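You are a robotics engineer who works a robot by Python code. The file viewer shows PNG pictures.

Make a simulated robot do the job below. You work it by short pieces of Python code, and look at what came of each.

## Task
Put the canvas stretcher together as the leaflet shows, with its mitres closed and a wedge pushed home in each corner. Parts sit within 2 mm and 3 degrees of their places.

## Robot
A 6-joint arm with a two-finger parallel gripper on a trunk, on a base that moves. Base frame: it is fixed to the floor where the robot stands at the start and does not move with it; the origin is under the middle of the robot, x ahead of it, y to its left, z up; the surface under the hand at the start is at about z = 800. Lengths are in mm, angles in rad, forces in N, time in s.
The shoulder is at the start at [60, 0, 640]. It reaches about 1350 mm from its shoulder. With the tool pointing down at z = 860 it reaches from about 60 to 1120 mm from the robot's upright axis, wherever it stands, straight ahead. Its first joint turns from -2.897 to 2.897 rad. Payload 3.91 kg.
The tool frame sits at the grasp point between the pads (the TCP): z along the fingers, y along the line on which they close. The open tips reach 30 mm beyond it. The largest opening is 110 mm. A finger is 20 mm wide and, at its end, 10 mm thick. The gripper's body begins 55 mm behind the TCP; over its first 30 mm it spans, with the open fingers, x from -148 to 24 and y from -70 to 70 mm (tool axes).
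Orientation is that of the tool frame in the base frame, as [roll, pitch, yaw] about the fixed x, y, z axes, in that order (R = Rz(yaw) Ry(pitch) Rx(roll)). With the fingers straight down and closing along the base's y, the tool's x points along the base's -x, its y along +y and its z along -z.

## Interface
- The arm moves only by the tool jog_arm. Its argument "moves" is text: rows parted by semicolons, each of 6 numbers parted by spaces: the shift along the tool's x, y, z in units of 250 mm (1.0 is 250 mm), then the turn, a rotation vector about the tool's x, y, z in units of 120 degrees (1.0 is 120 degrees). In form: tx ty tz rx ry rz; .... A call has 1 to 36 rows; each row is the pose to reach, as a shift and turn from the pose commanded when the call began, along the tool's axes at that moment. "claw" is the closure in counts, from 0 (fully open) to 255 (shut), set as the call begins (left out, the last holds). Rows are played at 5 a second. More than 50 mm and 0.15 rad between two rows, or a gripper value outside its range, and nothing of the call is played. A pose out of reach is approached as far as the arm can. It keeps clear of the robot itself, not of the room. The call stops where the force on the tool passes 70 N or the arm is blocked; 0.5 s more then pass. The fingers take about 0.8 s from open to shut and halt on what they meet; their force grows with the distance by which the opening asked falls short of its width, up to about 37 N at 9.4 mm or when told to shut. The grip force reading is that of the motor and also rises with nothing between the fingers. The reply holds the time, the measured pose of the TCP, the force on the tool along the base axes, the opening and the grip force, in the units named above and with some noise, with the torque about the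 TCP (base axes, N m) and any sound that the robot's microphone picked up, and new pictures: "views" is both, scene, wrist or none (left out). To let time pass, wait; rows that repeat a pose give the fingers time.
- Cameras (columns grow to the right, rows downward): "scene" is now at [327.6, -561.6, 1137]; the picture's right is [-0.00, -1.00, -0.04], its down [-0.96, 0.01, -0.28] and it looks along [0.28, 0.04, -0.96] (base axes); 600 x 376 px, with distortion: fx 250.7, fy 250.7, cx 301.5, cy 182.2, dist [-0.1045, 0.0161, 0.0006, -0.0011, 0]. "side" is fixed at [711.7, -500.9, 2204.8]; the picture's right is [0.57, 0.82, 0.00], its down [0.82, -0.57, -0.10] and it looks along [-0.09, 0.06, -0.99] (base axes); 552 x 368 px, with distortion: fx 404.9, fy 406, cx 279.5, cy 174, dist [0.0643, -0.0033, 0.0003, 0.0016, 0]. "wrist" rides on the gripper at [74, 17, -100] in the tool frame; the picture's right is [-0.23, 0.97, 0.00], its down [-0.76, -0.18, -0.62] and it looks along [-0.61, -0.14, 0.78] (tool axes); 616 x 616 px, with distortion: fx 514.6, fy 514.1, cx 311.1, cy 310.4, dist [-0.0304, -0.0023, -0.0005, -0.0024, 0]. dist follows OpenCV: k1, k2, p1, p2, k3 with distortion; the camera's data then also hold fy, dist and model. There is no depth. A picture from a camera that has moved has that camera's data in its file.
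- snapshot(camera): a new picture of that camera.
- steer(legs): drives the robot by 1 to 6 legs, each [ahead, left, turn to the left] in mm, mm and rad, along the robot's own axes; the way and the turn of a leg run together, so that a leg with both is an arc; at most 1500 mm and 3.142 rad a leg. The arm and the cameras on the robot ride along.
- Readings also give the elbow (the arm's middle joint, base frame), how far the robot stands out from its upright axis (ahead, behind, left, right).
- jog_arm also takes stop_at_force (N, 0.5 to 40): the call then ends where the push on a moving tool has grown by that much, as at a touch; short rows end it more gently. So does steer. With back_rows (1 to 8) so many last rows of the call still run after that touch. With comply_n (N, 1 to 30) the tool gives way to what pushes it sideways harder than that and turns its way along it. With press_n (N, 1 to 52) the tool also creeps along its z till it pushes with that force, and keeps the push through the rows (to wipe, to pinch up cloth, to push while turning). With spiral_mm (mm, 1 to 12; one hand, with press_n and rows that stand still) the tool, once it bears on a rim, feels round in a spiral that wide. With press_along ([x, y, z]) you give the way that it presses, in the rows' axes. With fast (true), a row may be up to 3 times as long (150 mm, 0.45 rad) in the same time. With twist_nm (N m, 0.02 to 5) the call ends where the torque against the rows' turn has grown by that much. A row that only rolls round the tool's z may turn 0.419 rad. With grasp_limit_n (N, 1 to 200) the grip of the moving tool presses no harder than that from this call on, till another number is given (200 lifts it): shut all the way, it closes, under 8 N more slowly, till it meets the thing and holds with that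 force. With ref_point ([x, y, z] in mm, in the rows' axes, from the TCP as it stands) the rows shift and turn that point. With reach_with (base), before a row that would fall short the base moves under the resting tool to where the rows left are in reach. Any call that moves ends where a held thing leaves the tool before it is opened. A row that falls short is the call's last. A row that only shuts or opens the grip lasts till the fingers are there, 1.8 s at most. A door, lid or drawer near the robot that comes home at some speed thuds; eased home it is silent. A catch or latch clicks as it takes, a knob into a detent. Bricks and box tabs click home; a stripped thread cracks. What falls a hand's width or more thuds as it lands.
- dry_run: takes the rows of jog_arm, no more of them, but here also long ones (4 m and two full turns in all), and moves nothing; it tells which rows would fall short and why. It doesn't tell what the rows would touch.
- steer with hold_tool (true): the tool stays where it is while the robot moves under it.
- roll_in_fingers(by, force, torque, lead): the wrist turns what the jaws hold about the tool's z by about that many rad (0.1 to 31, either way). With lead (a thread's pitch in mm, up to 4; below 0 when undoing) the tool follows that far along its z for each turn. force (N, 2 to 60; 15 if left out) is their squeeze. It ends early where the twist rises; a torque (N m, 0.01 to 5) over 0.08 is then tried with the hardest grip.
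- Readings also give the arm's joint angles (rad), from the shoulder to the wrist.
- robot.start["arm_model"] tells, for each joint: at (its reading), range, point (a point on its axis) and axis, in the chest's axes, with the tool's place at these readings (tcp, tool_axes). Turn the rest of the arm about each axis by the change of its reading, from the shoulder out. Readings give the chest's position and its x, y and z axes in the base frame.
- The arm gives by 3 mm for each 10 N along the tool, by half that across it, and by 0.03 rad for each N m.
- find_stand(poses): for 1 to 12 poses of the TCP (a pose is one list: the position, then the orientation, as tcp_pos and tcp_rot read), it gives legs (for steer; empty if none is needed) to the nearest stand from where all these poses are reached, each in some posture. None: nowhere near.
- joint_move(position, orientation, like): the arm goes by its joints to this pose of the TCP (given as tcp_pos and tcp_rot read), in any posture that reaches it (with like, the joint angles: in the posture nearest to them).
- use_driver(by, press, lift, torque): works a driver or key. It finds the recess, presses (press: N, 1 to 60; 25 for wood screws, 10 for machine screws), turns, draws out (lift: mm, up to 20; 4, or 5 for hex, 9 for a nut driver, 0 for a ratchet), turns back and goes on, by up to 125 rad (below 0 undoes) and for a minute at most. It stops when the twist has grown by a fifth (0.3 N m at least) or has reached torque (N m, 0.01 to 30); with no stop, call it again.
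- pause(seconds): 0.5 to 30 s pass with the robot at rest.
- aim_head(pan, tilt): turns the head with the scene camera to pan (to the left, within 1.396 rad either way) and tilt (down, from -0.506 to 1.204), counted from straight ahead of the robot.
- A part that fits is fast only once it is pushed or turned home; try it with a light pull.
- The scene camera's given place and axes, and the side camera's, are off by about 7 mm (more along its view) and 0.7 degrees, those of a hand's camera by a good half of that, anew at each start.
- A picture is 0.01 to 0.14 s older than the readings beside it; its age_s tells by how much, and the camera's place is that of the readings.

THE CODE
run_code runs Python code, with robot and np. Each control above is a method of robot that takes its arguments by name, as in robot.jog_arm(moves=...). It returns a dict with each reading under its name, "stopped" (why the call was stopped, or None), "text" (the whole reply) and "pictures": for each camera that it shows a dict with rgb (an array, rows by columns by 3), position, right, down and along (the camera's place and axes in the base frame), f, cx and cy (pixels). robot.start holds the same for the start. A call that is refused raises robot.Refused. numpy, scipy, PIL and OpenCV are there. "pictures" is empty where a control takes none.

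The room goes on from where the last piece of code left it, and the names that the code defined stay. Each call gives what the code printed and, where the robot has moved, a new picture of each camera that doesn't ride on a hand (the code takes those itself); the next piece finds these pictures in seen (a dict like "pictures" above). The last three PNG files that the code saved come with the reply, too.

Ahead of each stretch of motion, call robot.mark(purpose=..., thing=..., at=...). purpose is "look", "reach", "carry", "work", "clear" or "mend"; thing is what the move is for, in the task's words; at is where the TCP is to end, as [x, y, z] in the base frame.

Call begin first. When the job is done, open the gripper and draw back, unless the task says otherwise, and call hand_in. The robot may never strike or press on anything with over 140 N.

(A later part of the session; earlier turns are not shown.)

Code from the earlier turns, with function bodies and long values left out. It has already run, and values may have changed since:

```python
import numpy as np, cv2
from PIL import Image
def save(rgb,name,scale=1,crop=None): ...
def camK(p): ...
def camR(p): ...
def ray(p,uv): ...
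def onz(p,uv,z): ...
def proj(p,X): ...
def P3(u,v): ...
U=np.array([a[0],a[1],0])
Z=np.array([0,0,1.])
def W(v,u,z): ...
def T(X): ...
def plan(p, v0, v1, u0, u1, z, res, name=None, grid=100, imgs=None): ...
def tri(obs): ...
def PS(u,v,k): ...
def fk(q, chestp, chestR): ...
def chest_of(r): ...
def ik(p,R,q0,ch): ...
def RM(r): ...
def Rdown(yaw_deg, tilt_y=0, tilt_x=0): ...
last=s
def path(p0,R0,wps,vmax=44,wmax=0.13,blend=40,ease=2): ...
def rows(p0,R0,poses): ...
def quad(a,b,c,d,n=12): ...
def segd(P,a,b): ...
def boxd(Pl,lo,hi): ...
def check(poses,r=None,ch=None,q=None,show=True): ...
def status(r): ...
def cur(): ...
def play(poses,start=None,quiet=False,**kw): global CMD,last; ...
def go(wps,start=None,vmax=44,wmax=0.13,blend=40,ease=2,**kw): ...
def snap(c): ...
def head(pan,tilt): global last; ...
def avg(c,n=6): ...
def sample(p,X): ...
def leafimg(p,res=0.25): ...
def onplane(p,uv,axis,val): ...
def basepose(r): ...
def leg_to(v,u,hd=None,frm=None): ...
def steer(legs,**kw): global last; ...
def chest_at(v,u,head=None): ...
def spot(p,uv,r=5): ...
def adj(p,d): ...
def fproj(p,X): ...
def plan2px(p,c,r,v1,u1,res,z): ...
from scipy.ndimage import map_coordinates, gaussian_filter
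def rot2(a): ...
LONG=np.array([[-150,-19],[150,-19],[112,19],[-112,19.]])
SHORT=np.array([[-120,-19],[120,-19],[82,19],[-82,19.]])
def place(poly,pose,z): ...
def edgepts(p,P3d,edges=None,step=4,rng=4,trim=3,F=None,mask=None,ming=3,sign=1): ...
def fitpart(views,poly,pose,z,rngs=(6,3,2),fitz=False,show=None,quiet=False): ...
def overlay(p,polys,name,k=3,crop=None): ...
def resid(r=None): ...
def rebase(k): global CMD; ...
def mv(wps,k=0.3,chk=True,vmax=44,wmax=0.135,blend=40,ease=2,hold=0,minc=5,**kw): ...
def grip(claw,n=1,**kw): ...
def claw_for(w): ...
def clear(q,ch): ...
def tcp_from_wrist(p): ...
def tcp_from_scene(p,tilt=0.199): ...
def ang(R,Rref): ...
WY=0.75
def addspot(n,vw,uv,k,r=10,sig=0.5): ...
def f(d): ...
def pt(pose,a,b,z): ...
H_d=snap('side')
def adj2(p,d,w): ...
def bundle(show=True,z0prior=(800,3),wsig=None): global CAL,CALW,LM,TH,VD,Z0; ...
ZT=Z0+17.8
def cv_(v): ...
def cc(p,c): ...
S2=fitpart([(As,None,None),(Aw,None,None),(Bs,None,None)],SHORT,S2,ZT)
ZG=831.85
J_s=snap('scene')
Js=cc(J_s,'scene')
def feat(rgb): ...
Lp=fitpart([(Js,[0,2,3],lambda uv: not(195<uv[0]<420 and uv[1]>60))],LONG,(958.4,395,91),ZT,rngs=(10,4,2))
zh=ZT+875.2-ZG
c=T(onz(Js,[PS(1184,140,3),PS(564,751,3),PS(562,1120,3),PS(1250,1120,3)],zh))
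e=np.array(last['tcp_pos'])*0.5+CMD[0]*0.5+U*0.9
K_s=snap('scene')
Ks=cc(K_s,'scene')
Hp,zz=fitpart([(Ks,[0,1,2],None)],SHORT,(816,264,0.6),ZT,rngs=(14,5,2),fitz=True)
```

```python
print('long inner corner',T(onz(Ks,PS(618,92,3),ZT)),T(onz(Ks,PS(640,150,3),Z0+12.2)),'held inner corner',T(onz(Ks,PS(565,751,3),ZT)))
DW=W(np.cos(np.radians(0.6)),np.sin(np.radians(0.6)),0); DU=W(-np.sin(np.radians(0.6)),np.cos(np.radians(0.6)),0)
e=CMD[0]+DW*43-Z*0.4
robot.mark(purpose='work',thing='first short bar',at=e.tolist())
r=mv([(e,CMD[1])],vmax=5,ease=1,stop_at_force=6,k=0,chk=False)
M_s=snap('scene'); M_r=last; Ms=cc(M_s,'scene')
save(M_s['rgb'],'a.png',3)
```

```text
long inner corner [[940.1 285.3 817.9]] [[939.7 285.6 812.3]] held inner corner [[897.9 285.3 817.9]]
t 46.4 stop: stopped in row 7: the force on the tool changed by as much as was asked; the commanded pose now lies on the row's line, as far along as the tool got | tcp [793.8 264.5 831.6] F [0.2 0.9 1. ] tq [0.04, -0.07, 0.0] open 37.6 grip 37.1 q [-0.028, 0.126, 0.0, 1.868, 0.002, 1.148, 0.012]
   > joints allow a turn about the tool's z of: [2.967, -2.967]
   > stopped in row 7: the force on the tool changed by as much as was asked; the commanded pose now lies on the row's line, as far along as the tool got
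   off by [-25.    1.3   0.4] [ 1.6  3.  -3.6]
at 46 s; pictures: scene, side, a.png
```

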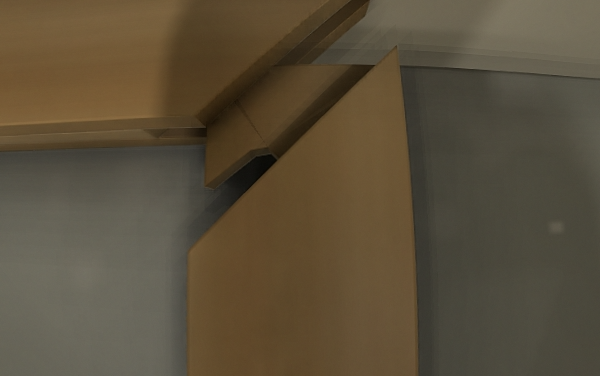

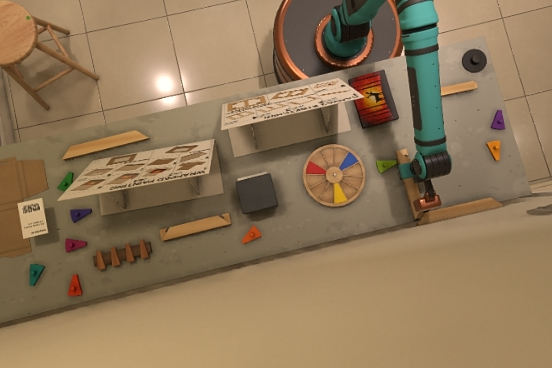

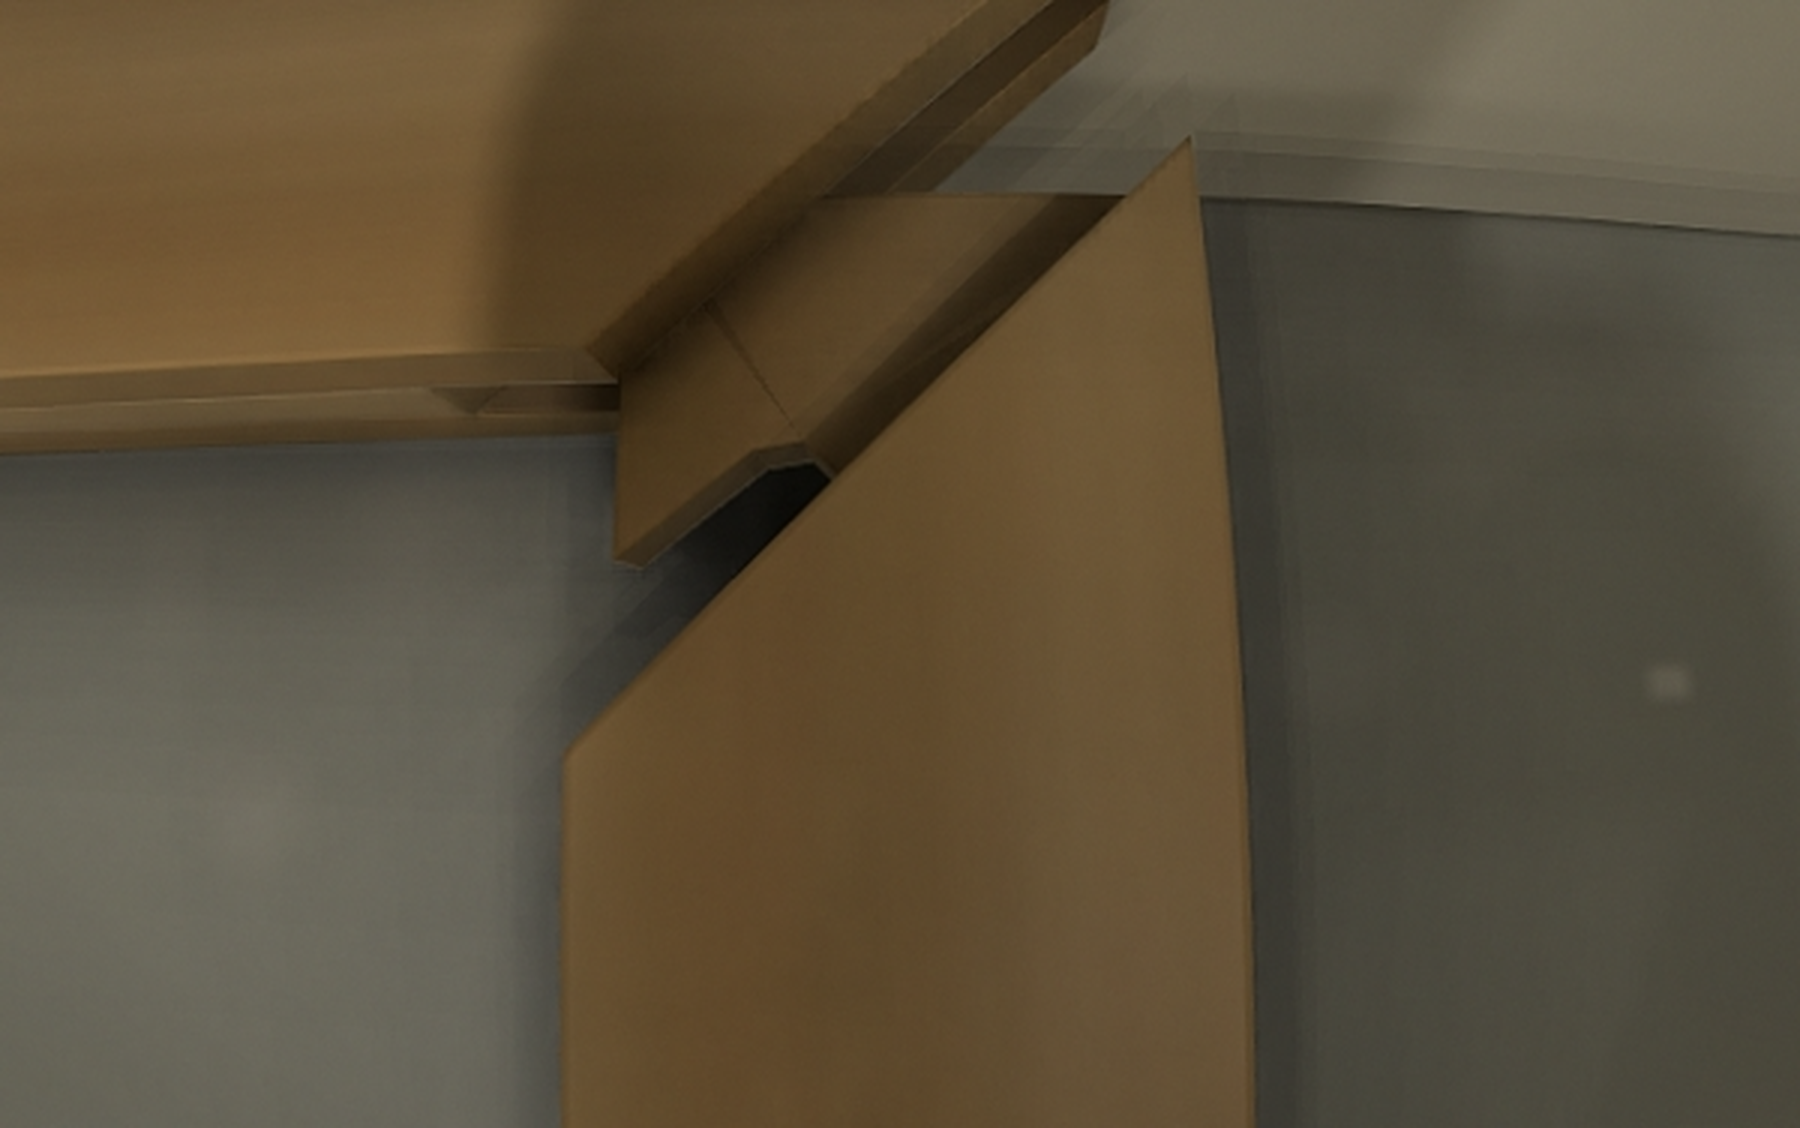

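```python
print('long inner corner',T(onz(Ms,PS(587,347,3),ZT)),T(onz(Ms,PS(620,379,3),Z0+12.2)),'held inner corner',T(onz(Ms,PS(566,749,3),ZT)),'held tip',T(onz(Ms,PS(1191,135,3),ZT)))
print('long inner edge',T(onz(Ms,[PS(5,378,3),PS(300,358,3)],ZT)),'bottom',T(onz(Ms,[PS(5,454,3),PS(300,441,3),PS(600,434,3)],Z0)),'tip bottom',T(onz(Ms,PS(1096,47,3),Z0)))
print('before: long inner edge',T(onz(Ks,[PS(5,147,3),PS(300,115,3)],ZT)),'bottom',T(onz(Ks,[PS(5,277,3),PS(300,254,3),PS(600,238,3)],Z0)))
print('table edge',T(onz(Ms,[PS(1210,198,3),PS(1795,237,3)],Z0)), 'spot',T(onz(Ms,PS(1668,683,3),Z0)),T(onz(Ks,PS(1635,481,3),Z0)),T(onz(Js,PS(1360,543,3),Z0)))
d1=snap('side'); 
a=plan(cc(d1,'side'),880,1010,200,600,ZT,0.3,grid=20); b=plan(cc(H_d,'side'),880,1010,200,600,ZT,0.3,grid=20)
Image.fromarray(np.vstack([b,a])).save('a.png')
```

```text
long inner corner [[940.1 285.7 817.9]] [[940.2 285.8 812.3]] held inner corner [[916.6 285.4 817.9]] held tip [[954.9 248.1 817.9]]
long inner edge [[939.6 327.8 817.9]
 [940.  304.8 817.9]] bottom [[939.4 352.  800.1]
 [939.9 319.8 800.1]
 [940.1 292.1 800.1]] tip bottom [[978.4 248.5 800.1]]
before: long inner edge [[939.4 332.7 817.9]
 [940.  308.4 817.9]] bottom [[939.6 356.6 800.1]
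 [939.9 322.9 800.1]
 [940.  293.4 800.1]]
table edge [[962.4 239.1 800.1]
 [962.9 175.  800.1]] spot [[918.6 199.1 800.1]] [[918.5 198.9 800.1]] [[918.6 199.  800.1]]
at 46 s; pictures: a.png
```

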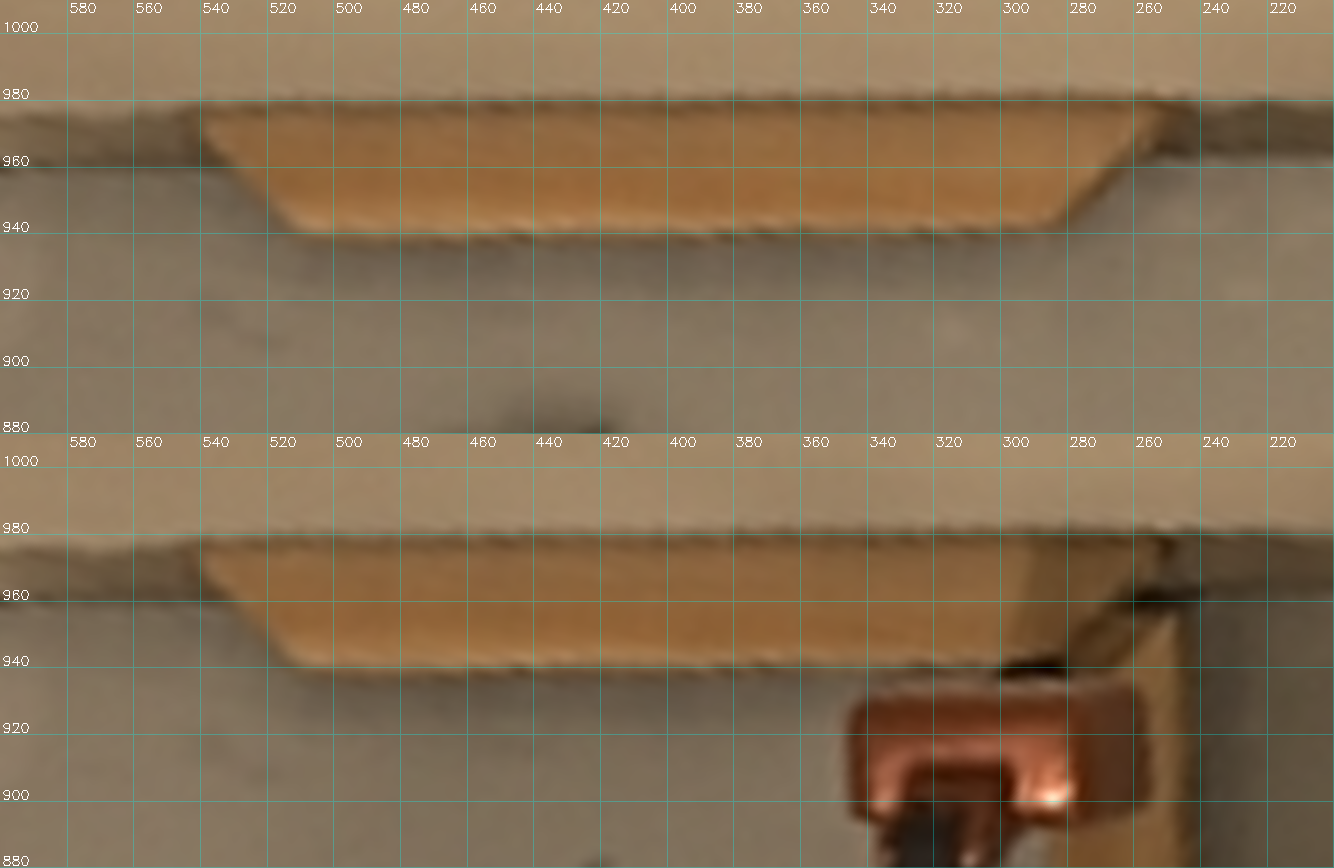

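```python
e=CMD[0]+DW*25.5
r=mv([(e,CMD[1])],vmax=3.5,ease=1,stop_at_force=25,k=0,chk=False,hold=2)
N_s=snap('scene'); N_r=last; Ns=cc(N_s,'scene')
save(N_s['rgb'],'a.png',3)
```

```text
t 48.8 stop: None | tcp [818.1 264.2 831.3] F [-10.7   0.2   2.1] tq [0.02, 0.03, -0.01] open 37.6 grip 37.4 q [-0.026, 0.166, 0.0, 1.819, 0.002, 1.159, 0.012]
   > mean force: [-9.43, 3.49, 1.8]
   > joints allow a turn about the tool's z of: [2.967, -2.967]
   off by [-1.2 -0.6 -0.3] [-0.  1. -1.]
at 49 s; pictures: scene, side, a.png
```

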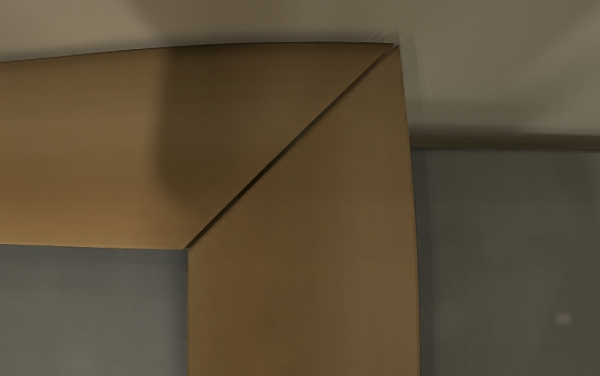

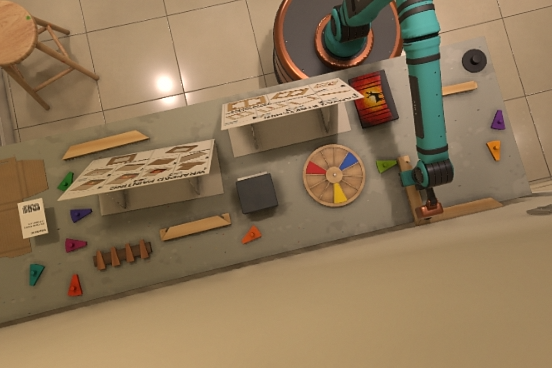

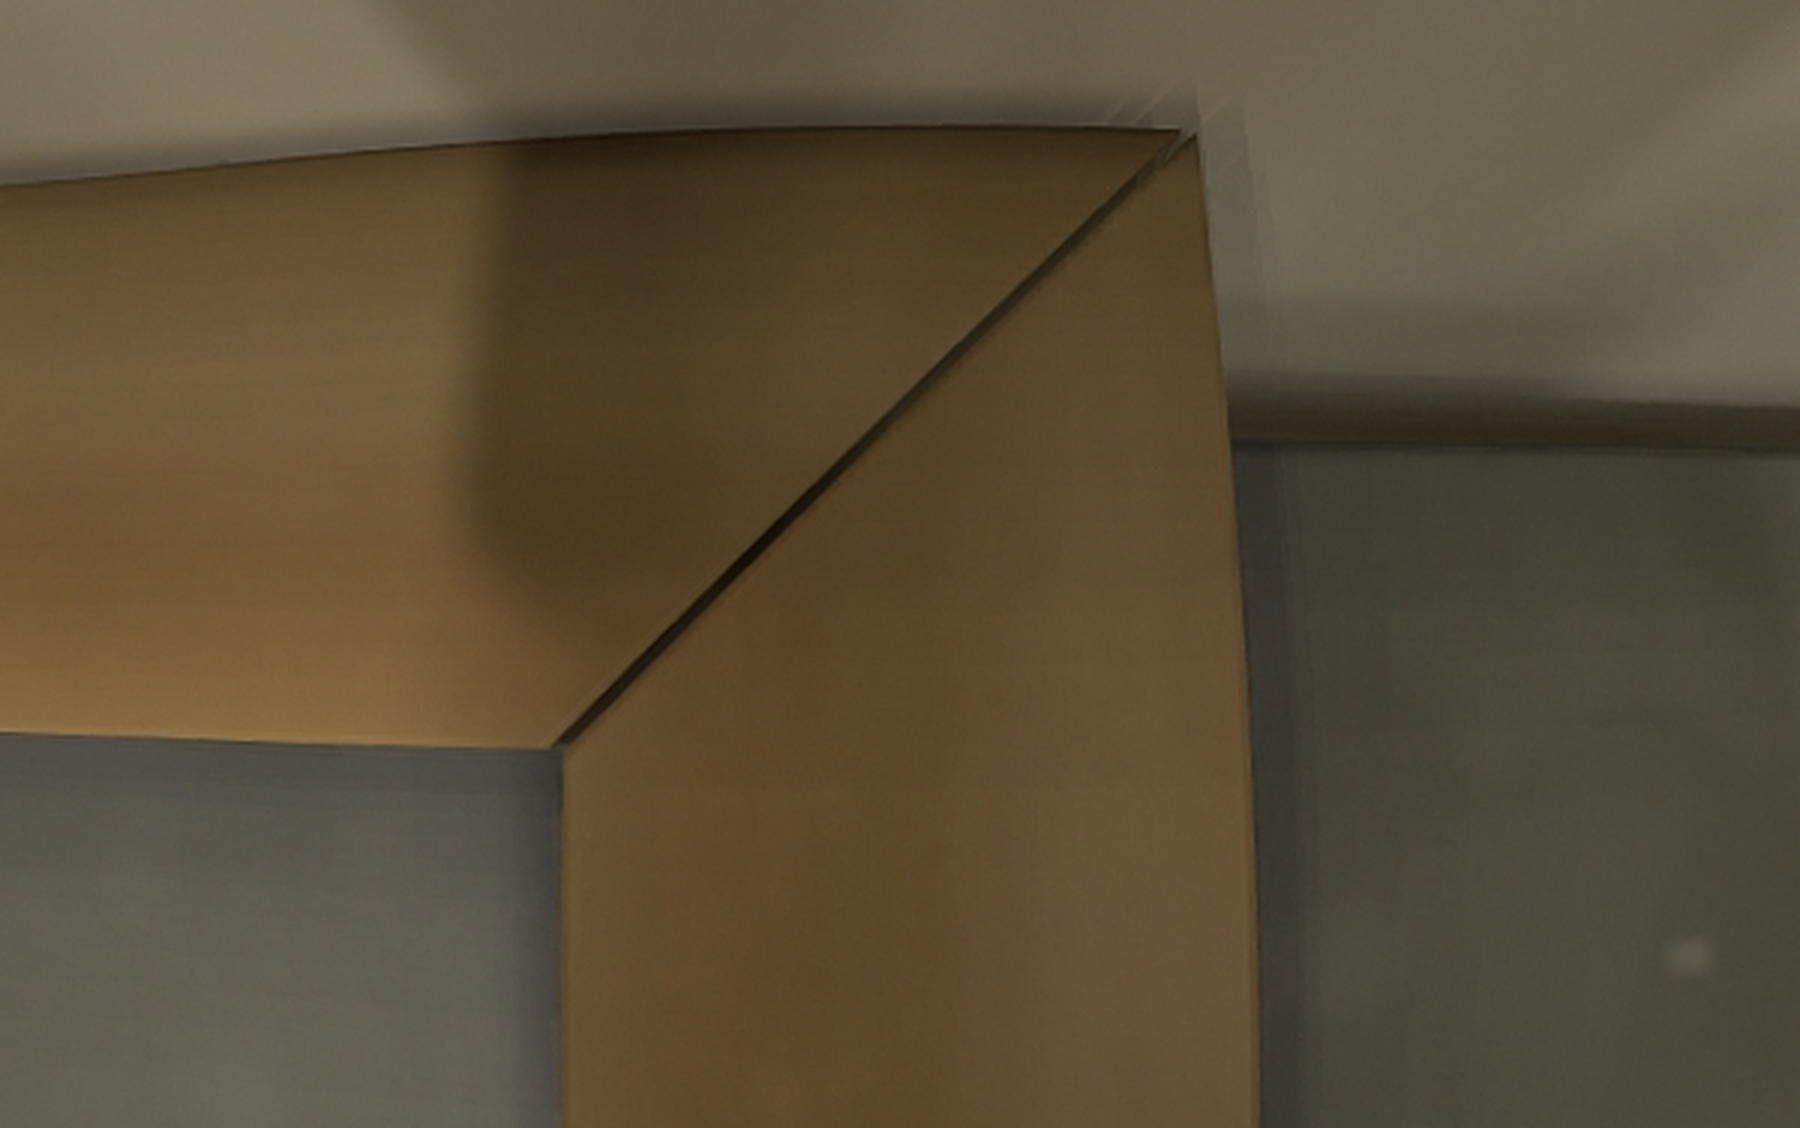

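```python
print(T(onz(Ns,[PS(553,748,3),PS(565,752,3),PS(1180,130,3),PS(1197,133,3),PS(5,733,3),PS(1690,957,3)],ZT)))
e=CMD[0]+DW*1.6+DU*0.8
r=mv([(e,CMD[1])],vmax=1.5,ease=1,k=0,chk=False,hold=2)
N2_s=snap('scene'); N2=cc(N2_s,'scene')
save(N2_s['rgb'],'a.png',3)
```

```text
[[940.1 285.7 817.9]
 [939.9 285.  817.9]
 [978.4 248.6 817.9]
 [978.3 247.5 817.9]
 [939.7 322.3 817.9]
 [926.7 219.1 817.9]]
t 49.8 stop: None | tcp [818.3 264.2 831.2] F [-16.5   0.2   4.2] tq [0.02, 0.18, 0.03] open 37.6 grip 36.7 q [-0.026, 0.169, 0.0, 1.815, 0.002, 1.166, 0.012]
   > mean force: [-15.16, 5.81, 3.91]
   > joints allow a turn about the tool's z of: [2.967, -2.967]
   off by [-2.7 -1.4 -0.4] [-1.1  7.   1. ]
at 50 s; pictures: scene, side, a.png
```

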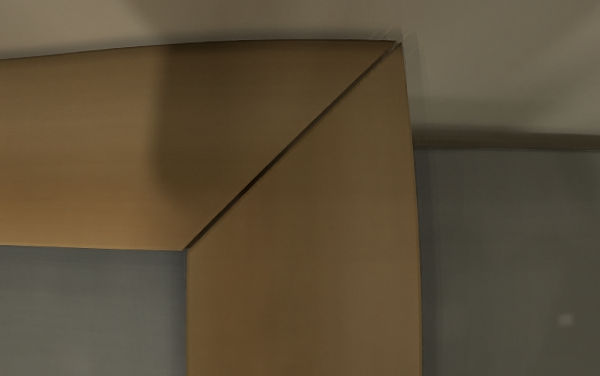

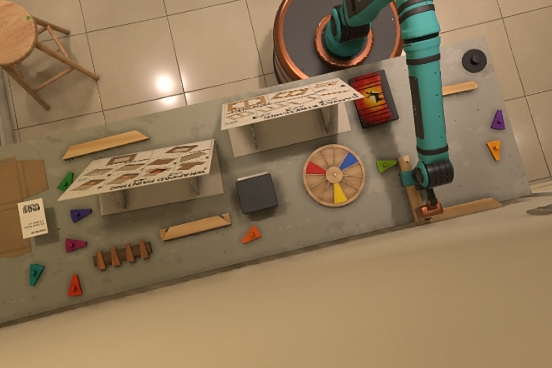

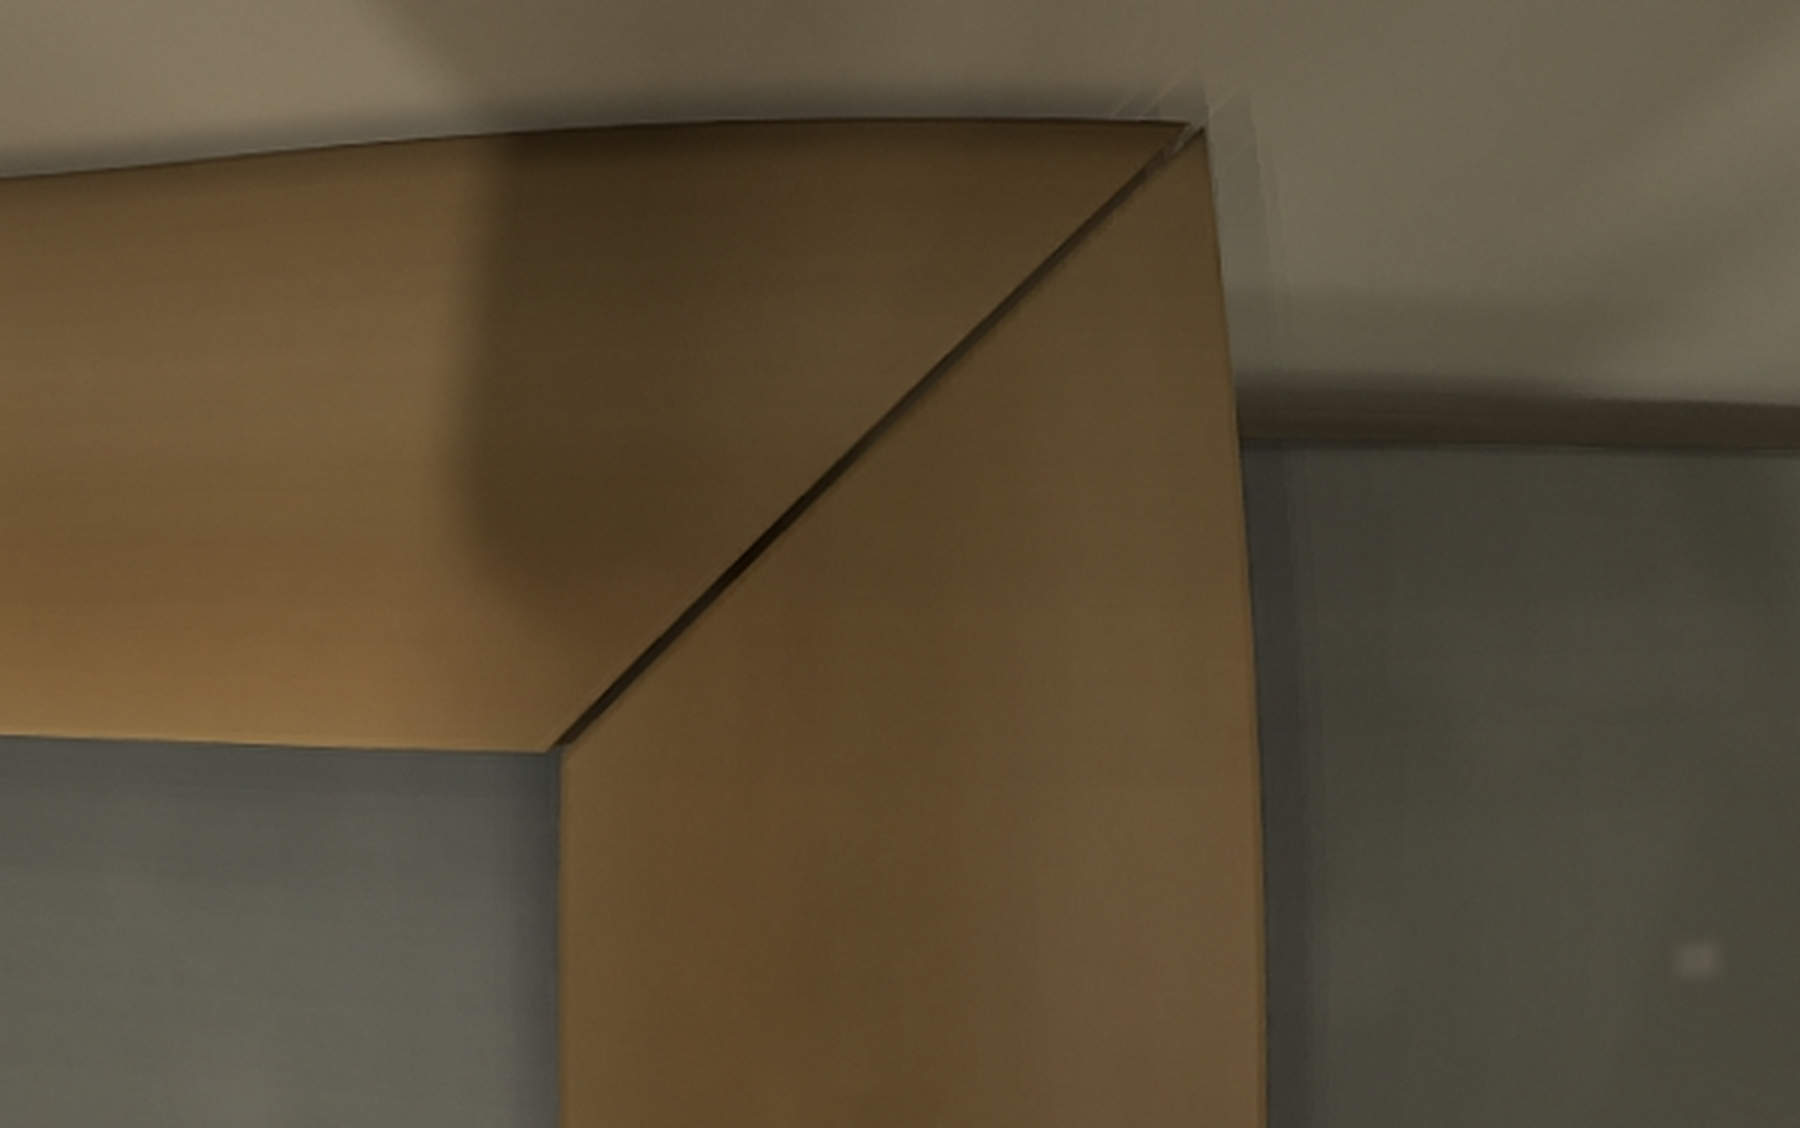

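```python
e=CMD[0]-DW*7.0-DU*0.8
r=mv([(e,CMD[1])],vmax=3,ease=1,k=0,chk=False)
N3_s=snap('scene'); N3=cc(N3_s,'scene')
save(N3_s['rgb'],'a.png',3)
```

```text
t 50.9 stop: None | tcp [817.1 263.4 832.3] F [1.7 0.3 3.5] tq [0.06, -0.05, -0.03] open 37.6 grip 36.8 q [-0.028, 0.162, 0.0, 1.822, 0.002, 1.162, 0.012]
   > joints allow a turn about the tool's z of: [2.967, -2.967]
   off by [ 3.1 -1.3  0.7] [-2.2  5.  -1. ]
at 51 s; pictures: scene, side, a.png
```

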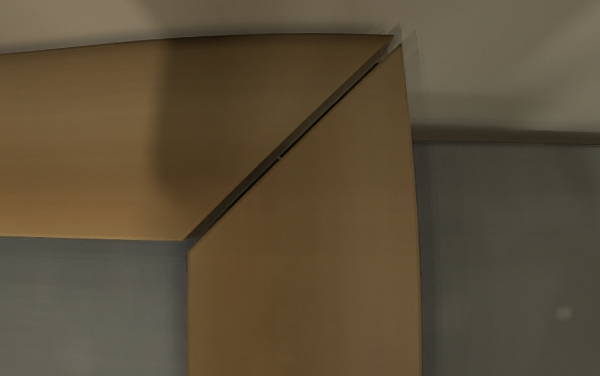

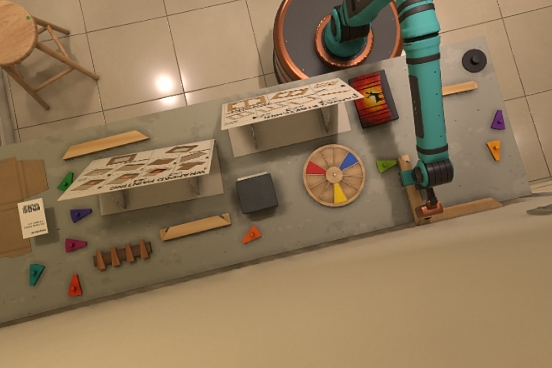

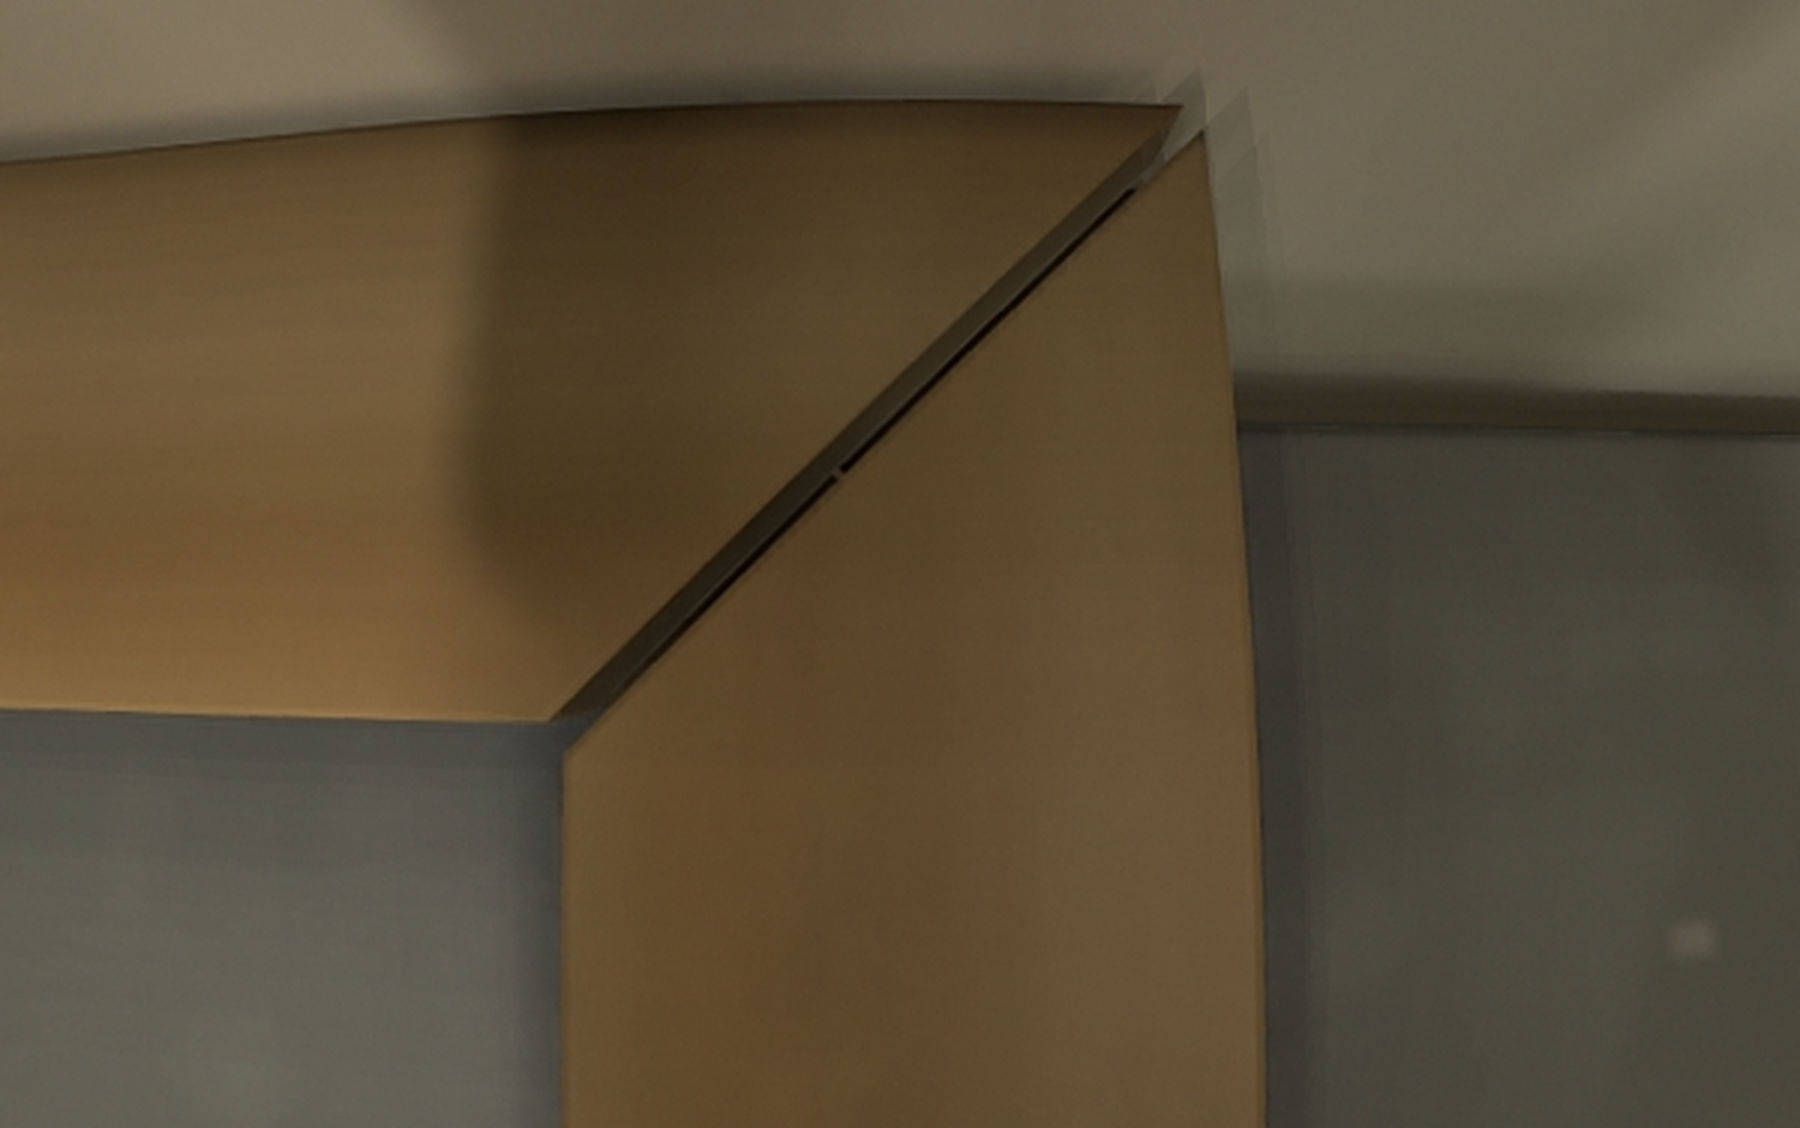

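```python
a=CMD[0]+DU*2.6+Z*0.3
r=mv([(a,CMD[1])],vmax=1.5,ease=1,k=0,chk=False)
N4_s=snap('scene'); save(N4_s['rgb'],'a.png',3,(100,0,500,300))
print(T(np.array(last['tcp_pos'])))
```

```text
t 51.9 stop: None | tcp [814.6 265.7 832. ] F [ 0.3 -1.2  0.7] tq [0.01, 0.11, -0.02] open 37.6 grip 36.8 q [-0.031, 0.159, 0.0, 1.826, 0.0, 1.161, 0.017]
   > joints allow a turn about the tool's z of: [2.967, -2.967]
   off by [ 0.7 -1.7  0.1] [-2.2  4.   1. ]
[814.6 265.7 832. ]
at 52 s; pictures: scene, side, a.png
```

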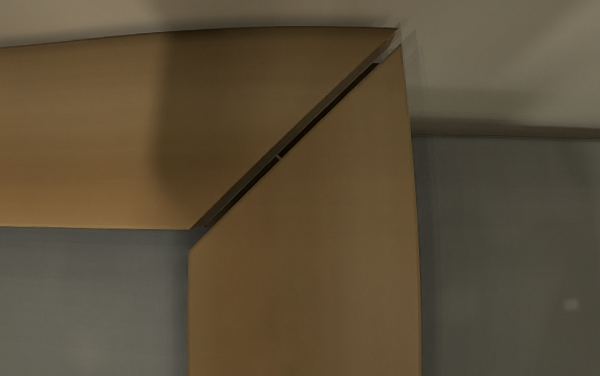

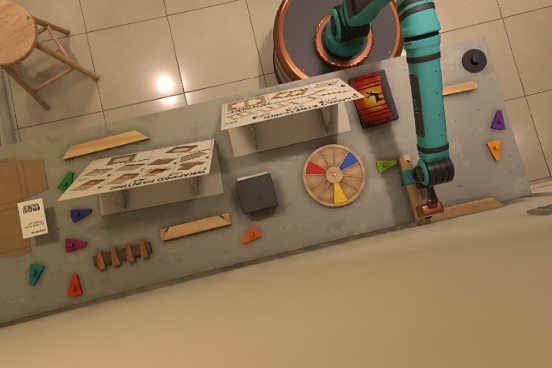

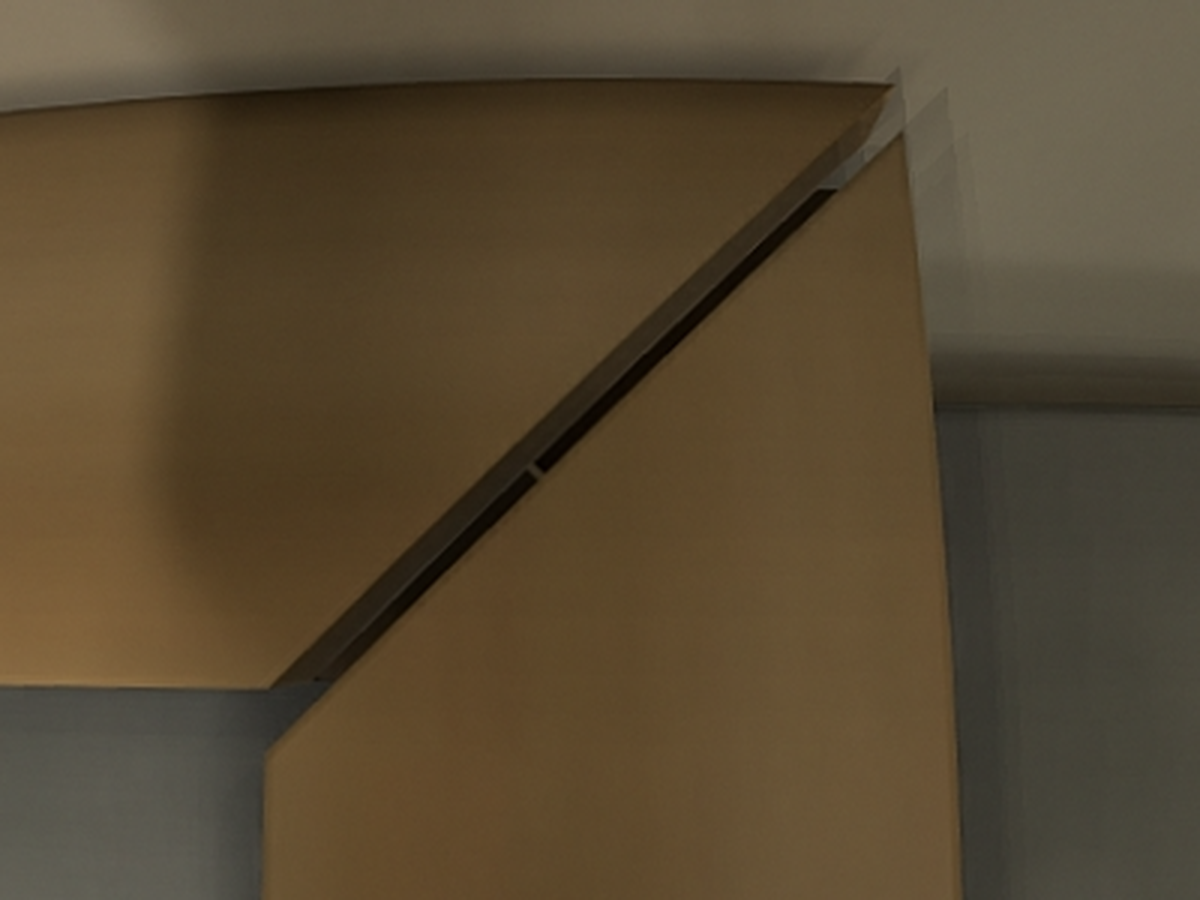

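```python
a=CMD[0]+DW*7.0
r=mv([(a,CMD[1])],vmax=2,ease=1,k=0,chk=False,hold=2)
N5_s=snap('scene'); save(N5_s['rgb'],'a.png',3,(100,0,500,300))
```

```text
t 53.3 stop: None | tcp [818.4 266.  832.4] F [-16.2   1.2   2.1] tq [0.01, 0.13, 0.08] open 37.6 grip 36.8 q [-0.03, 0.169, 0.0, 1.815, 0.002, 1.164, 0.012]
   > mean force: [-13.28, 6.92, 0.92]
   > joints allow a turn about the tool's z of: [2.967, -2.967]
   off by [-2.5 -1.4  0.5] [-0.1  7.   3. ]
at 53 s; pictures: scene, side, a.png
```

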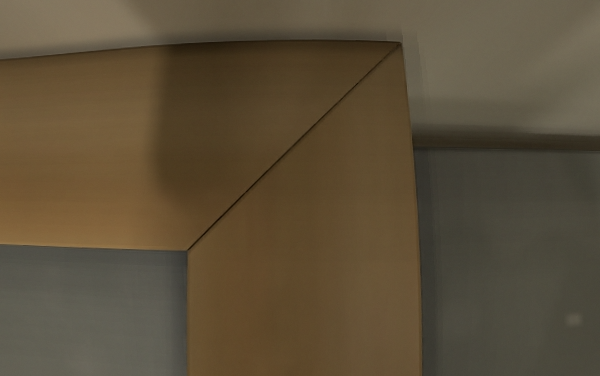

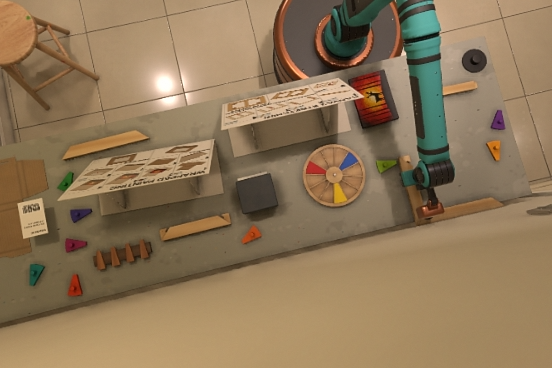

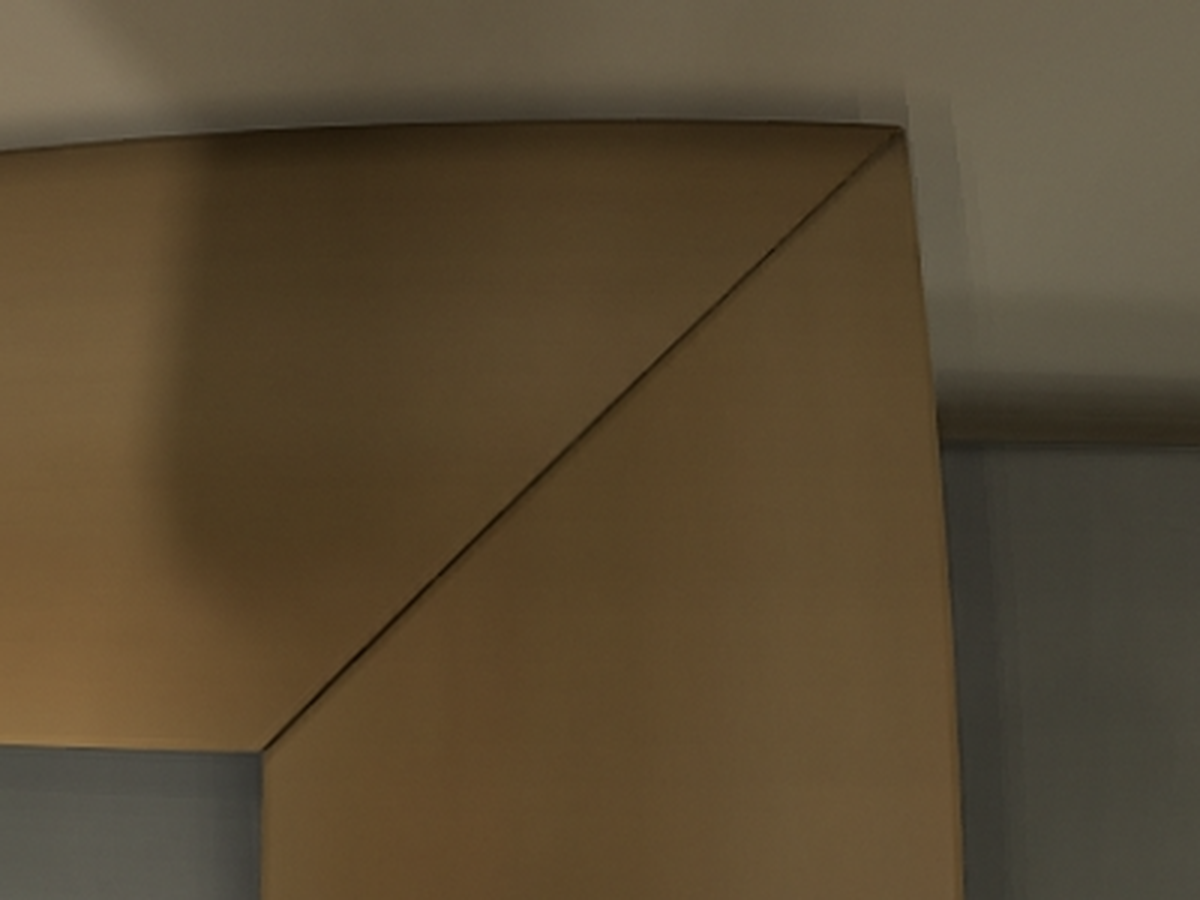

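```python
a=CMD[0]-DW*7.0
r=mv([(a,CMD[1])],vmax=3,ease=1,k=0,chk=False)
N6_s=snap('scene'); save(N6_s['rgb'],'a.png',3,(100,0,600,376))
```

```text
t 54.4 stop: None | tcp [816.3 267.4 831.7] F [ 0.7 -0.8  1.7] tq [-0.05, 0.13, 0.02] open 37.6 grip 37.0 q [-0.033, 0.162, 0.0, 1.822, 0.0, 1.161, 0.016]
   > joints allow a turn about the tool's z of: [2.967, -2.967]
   off by [ 2.4  0.1 -0.2] [-1.1  5.   3. ]
at 54 s; pictures: scene, side, a.png
```

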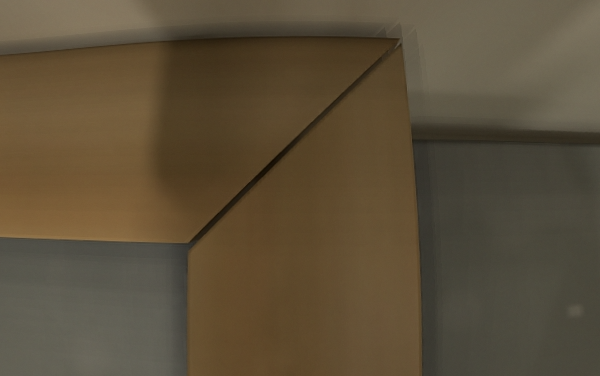

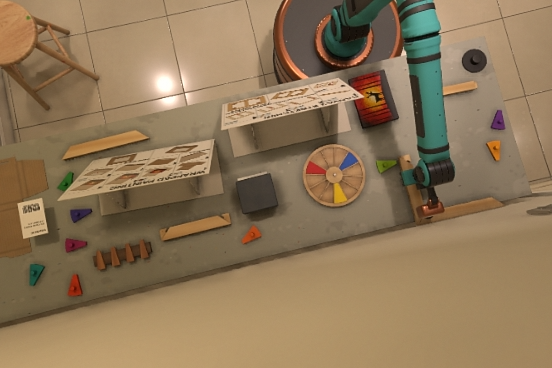

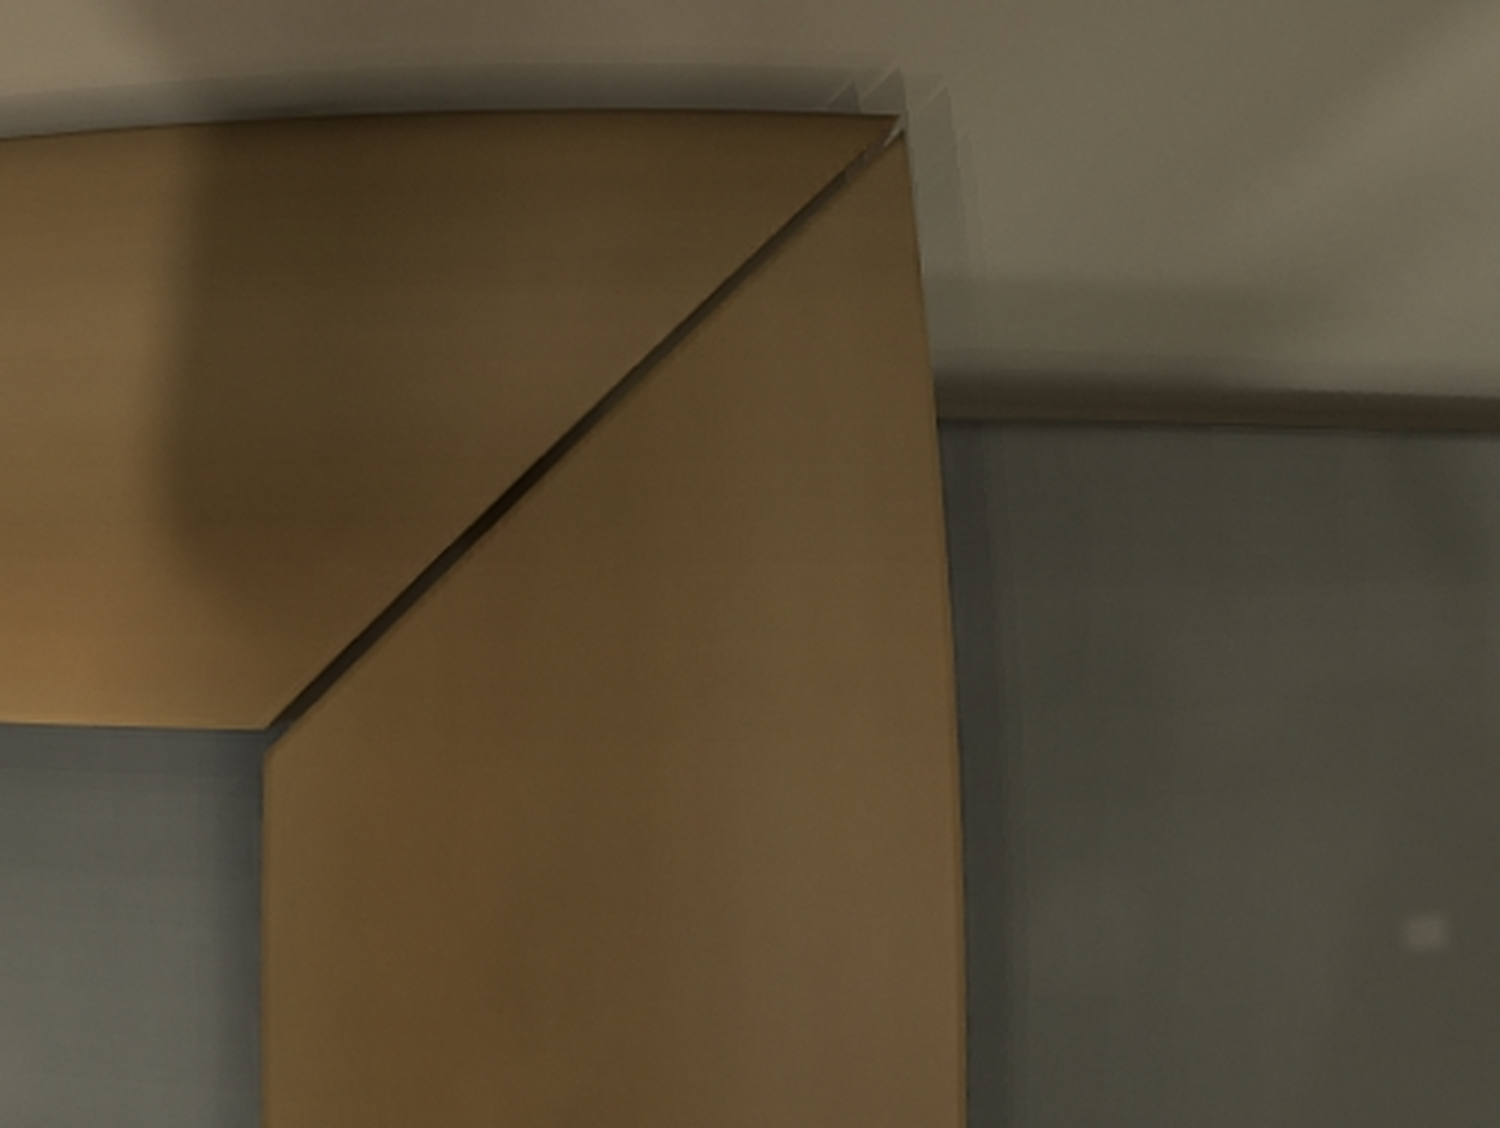

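```python
a=CMD[0]+DW*6.0
r=mv([(a,CMD[1])],vmax=3,ease=1,k=0,chk=False)
robot.mark(purpose='clear',thing='first short bar',at=(a+Z*60).tolist())
r=play([(a-DW*1.5,CMD[1])]*3,start=CMD,claw=claw_for(58))
N7_s=snap('scene'); N7=cc(N7_s,'scene'); save(N7_s['rgb'],'a.png',2)
print(fitpart([(N7,[0,2],None)],SHORT,(858.5,266.5,0.6),ZT,rngs=(10,4,2),fitz=True))
```

```text
t 55.1 stop: None | tcp [818.6 266.3 832.3] F [-6.3  0.6 -0.5] tq [0.02, 0.34, -0.08] open 37.6 grip 36.7 q [-0.031, 0.166, 0.0, 1.817, 0.0, 1.162, 0.016]
   > joints allow a turn about the tool's z of: [2.967, -2.967]
   off by [-1.3 -1.1  0.4] [-1.  4.  1.]
t 55.8 stop: None | tcp [819.  265.5 830.8] F [-0.5 -0.1  0.2] tq [0.01, 0.01, 0.0] open 57.5 grip 0.1 q [-0.03, 0.164, 0.0, 1.82, 0.002, 1.152, 0.014]
   > mean force: [0.07, 0.08, 0.02]
   > joints allow a turn about the tool's z of: [2.967, -2.967]
pose [858.5, 266.5, 0.6] z 817.9 n [[0, 0, 0, 0]] med res 0.00
(array([858.5, 266.5,   0.6]), np.float64(817.8968095049034))
at 56 s; pictures: scene, side, a.png
```

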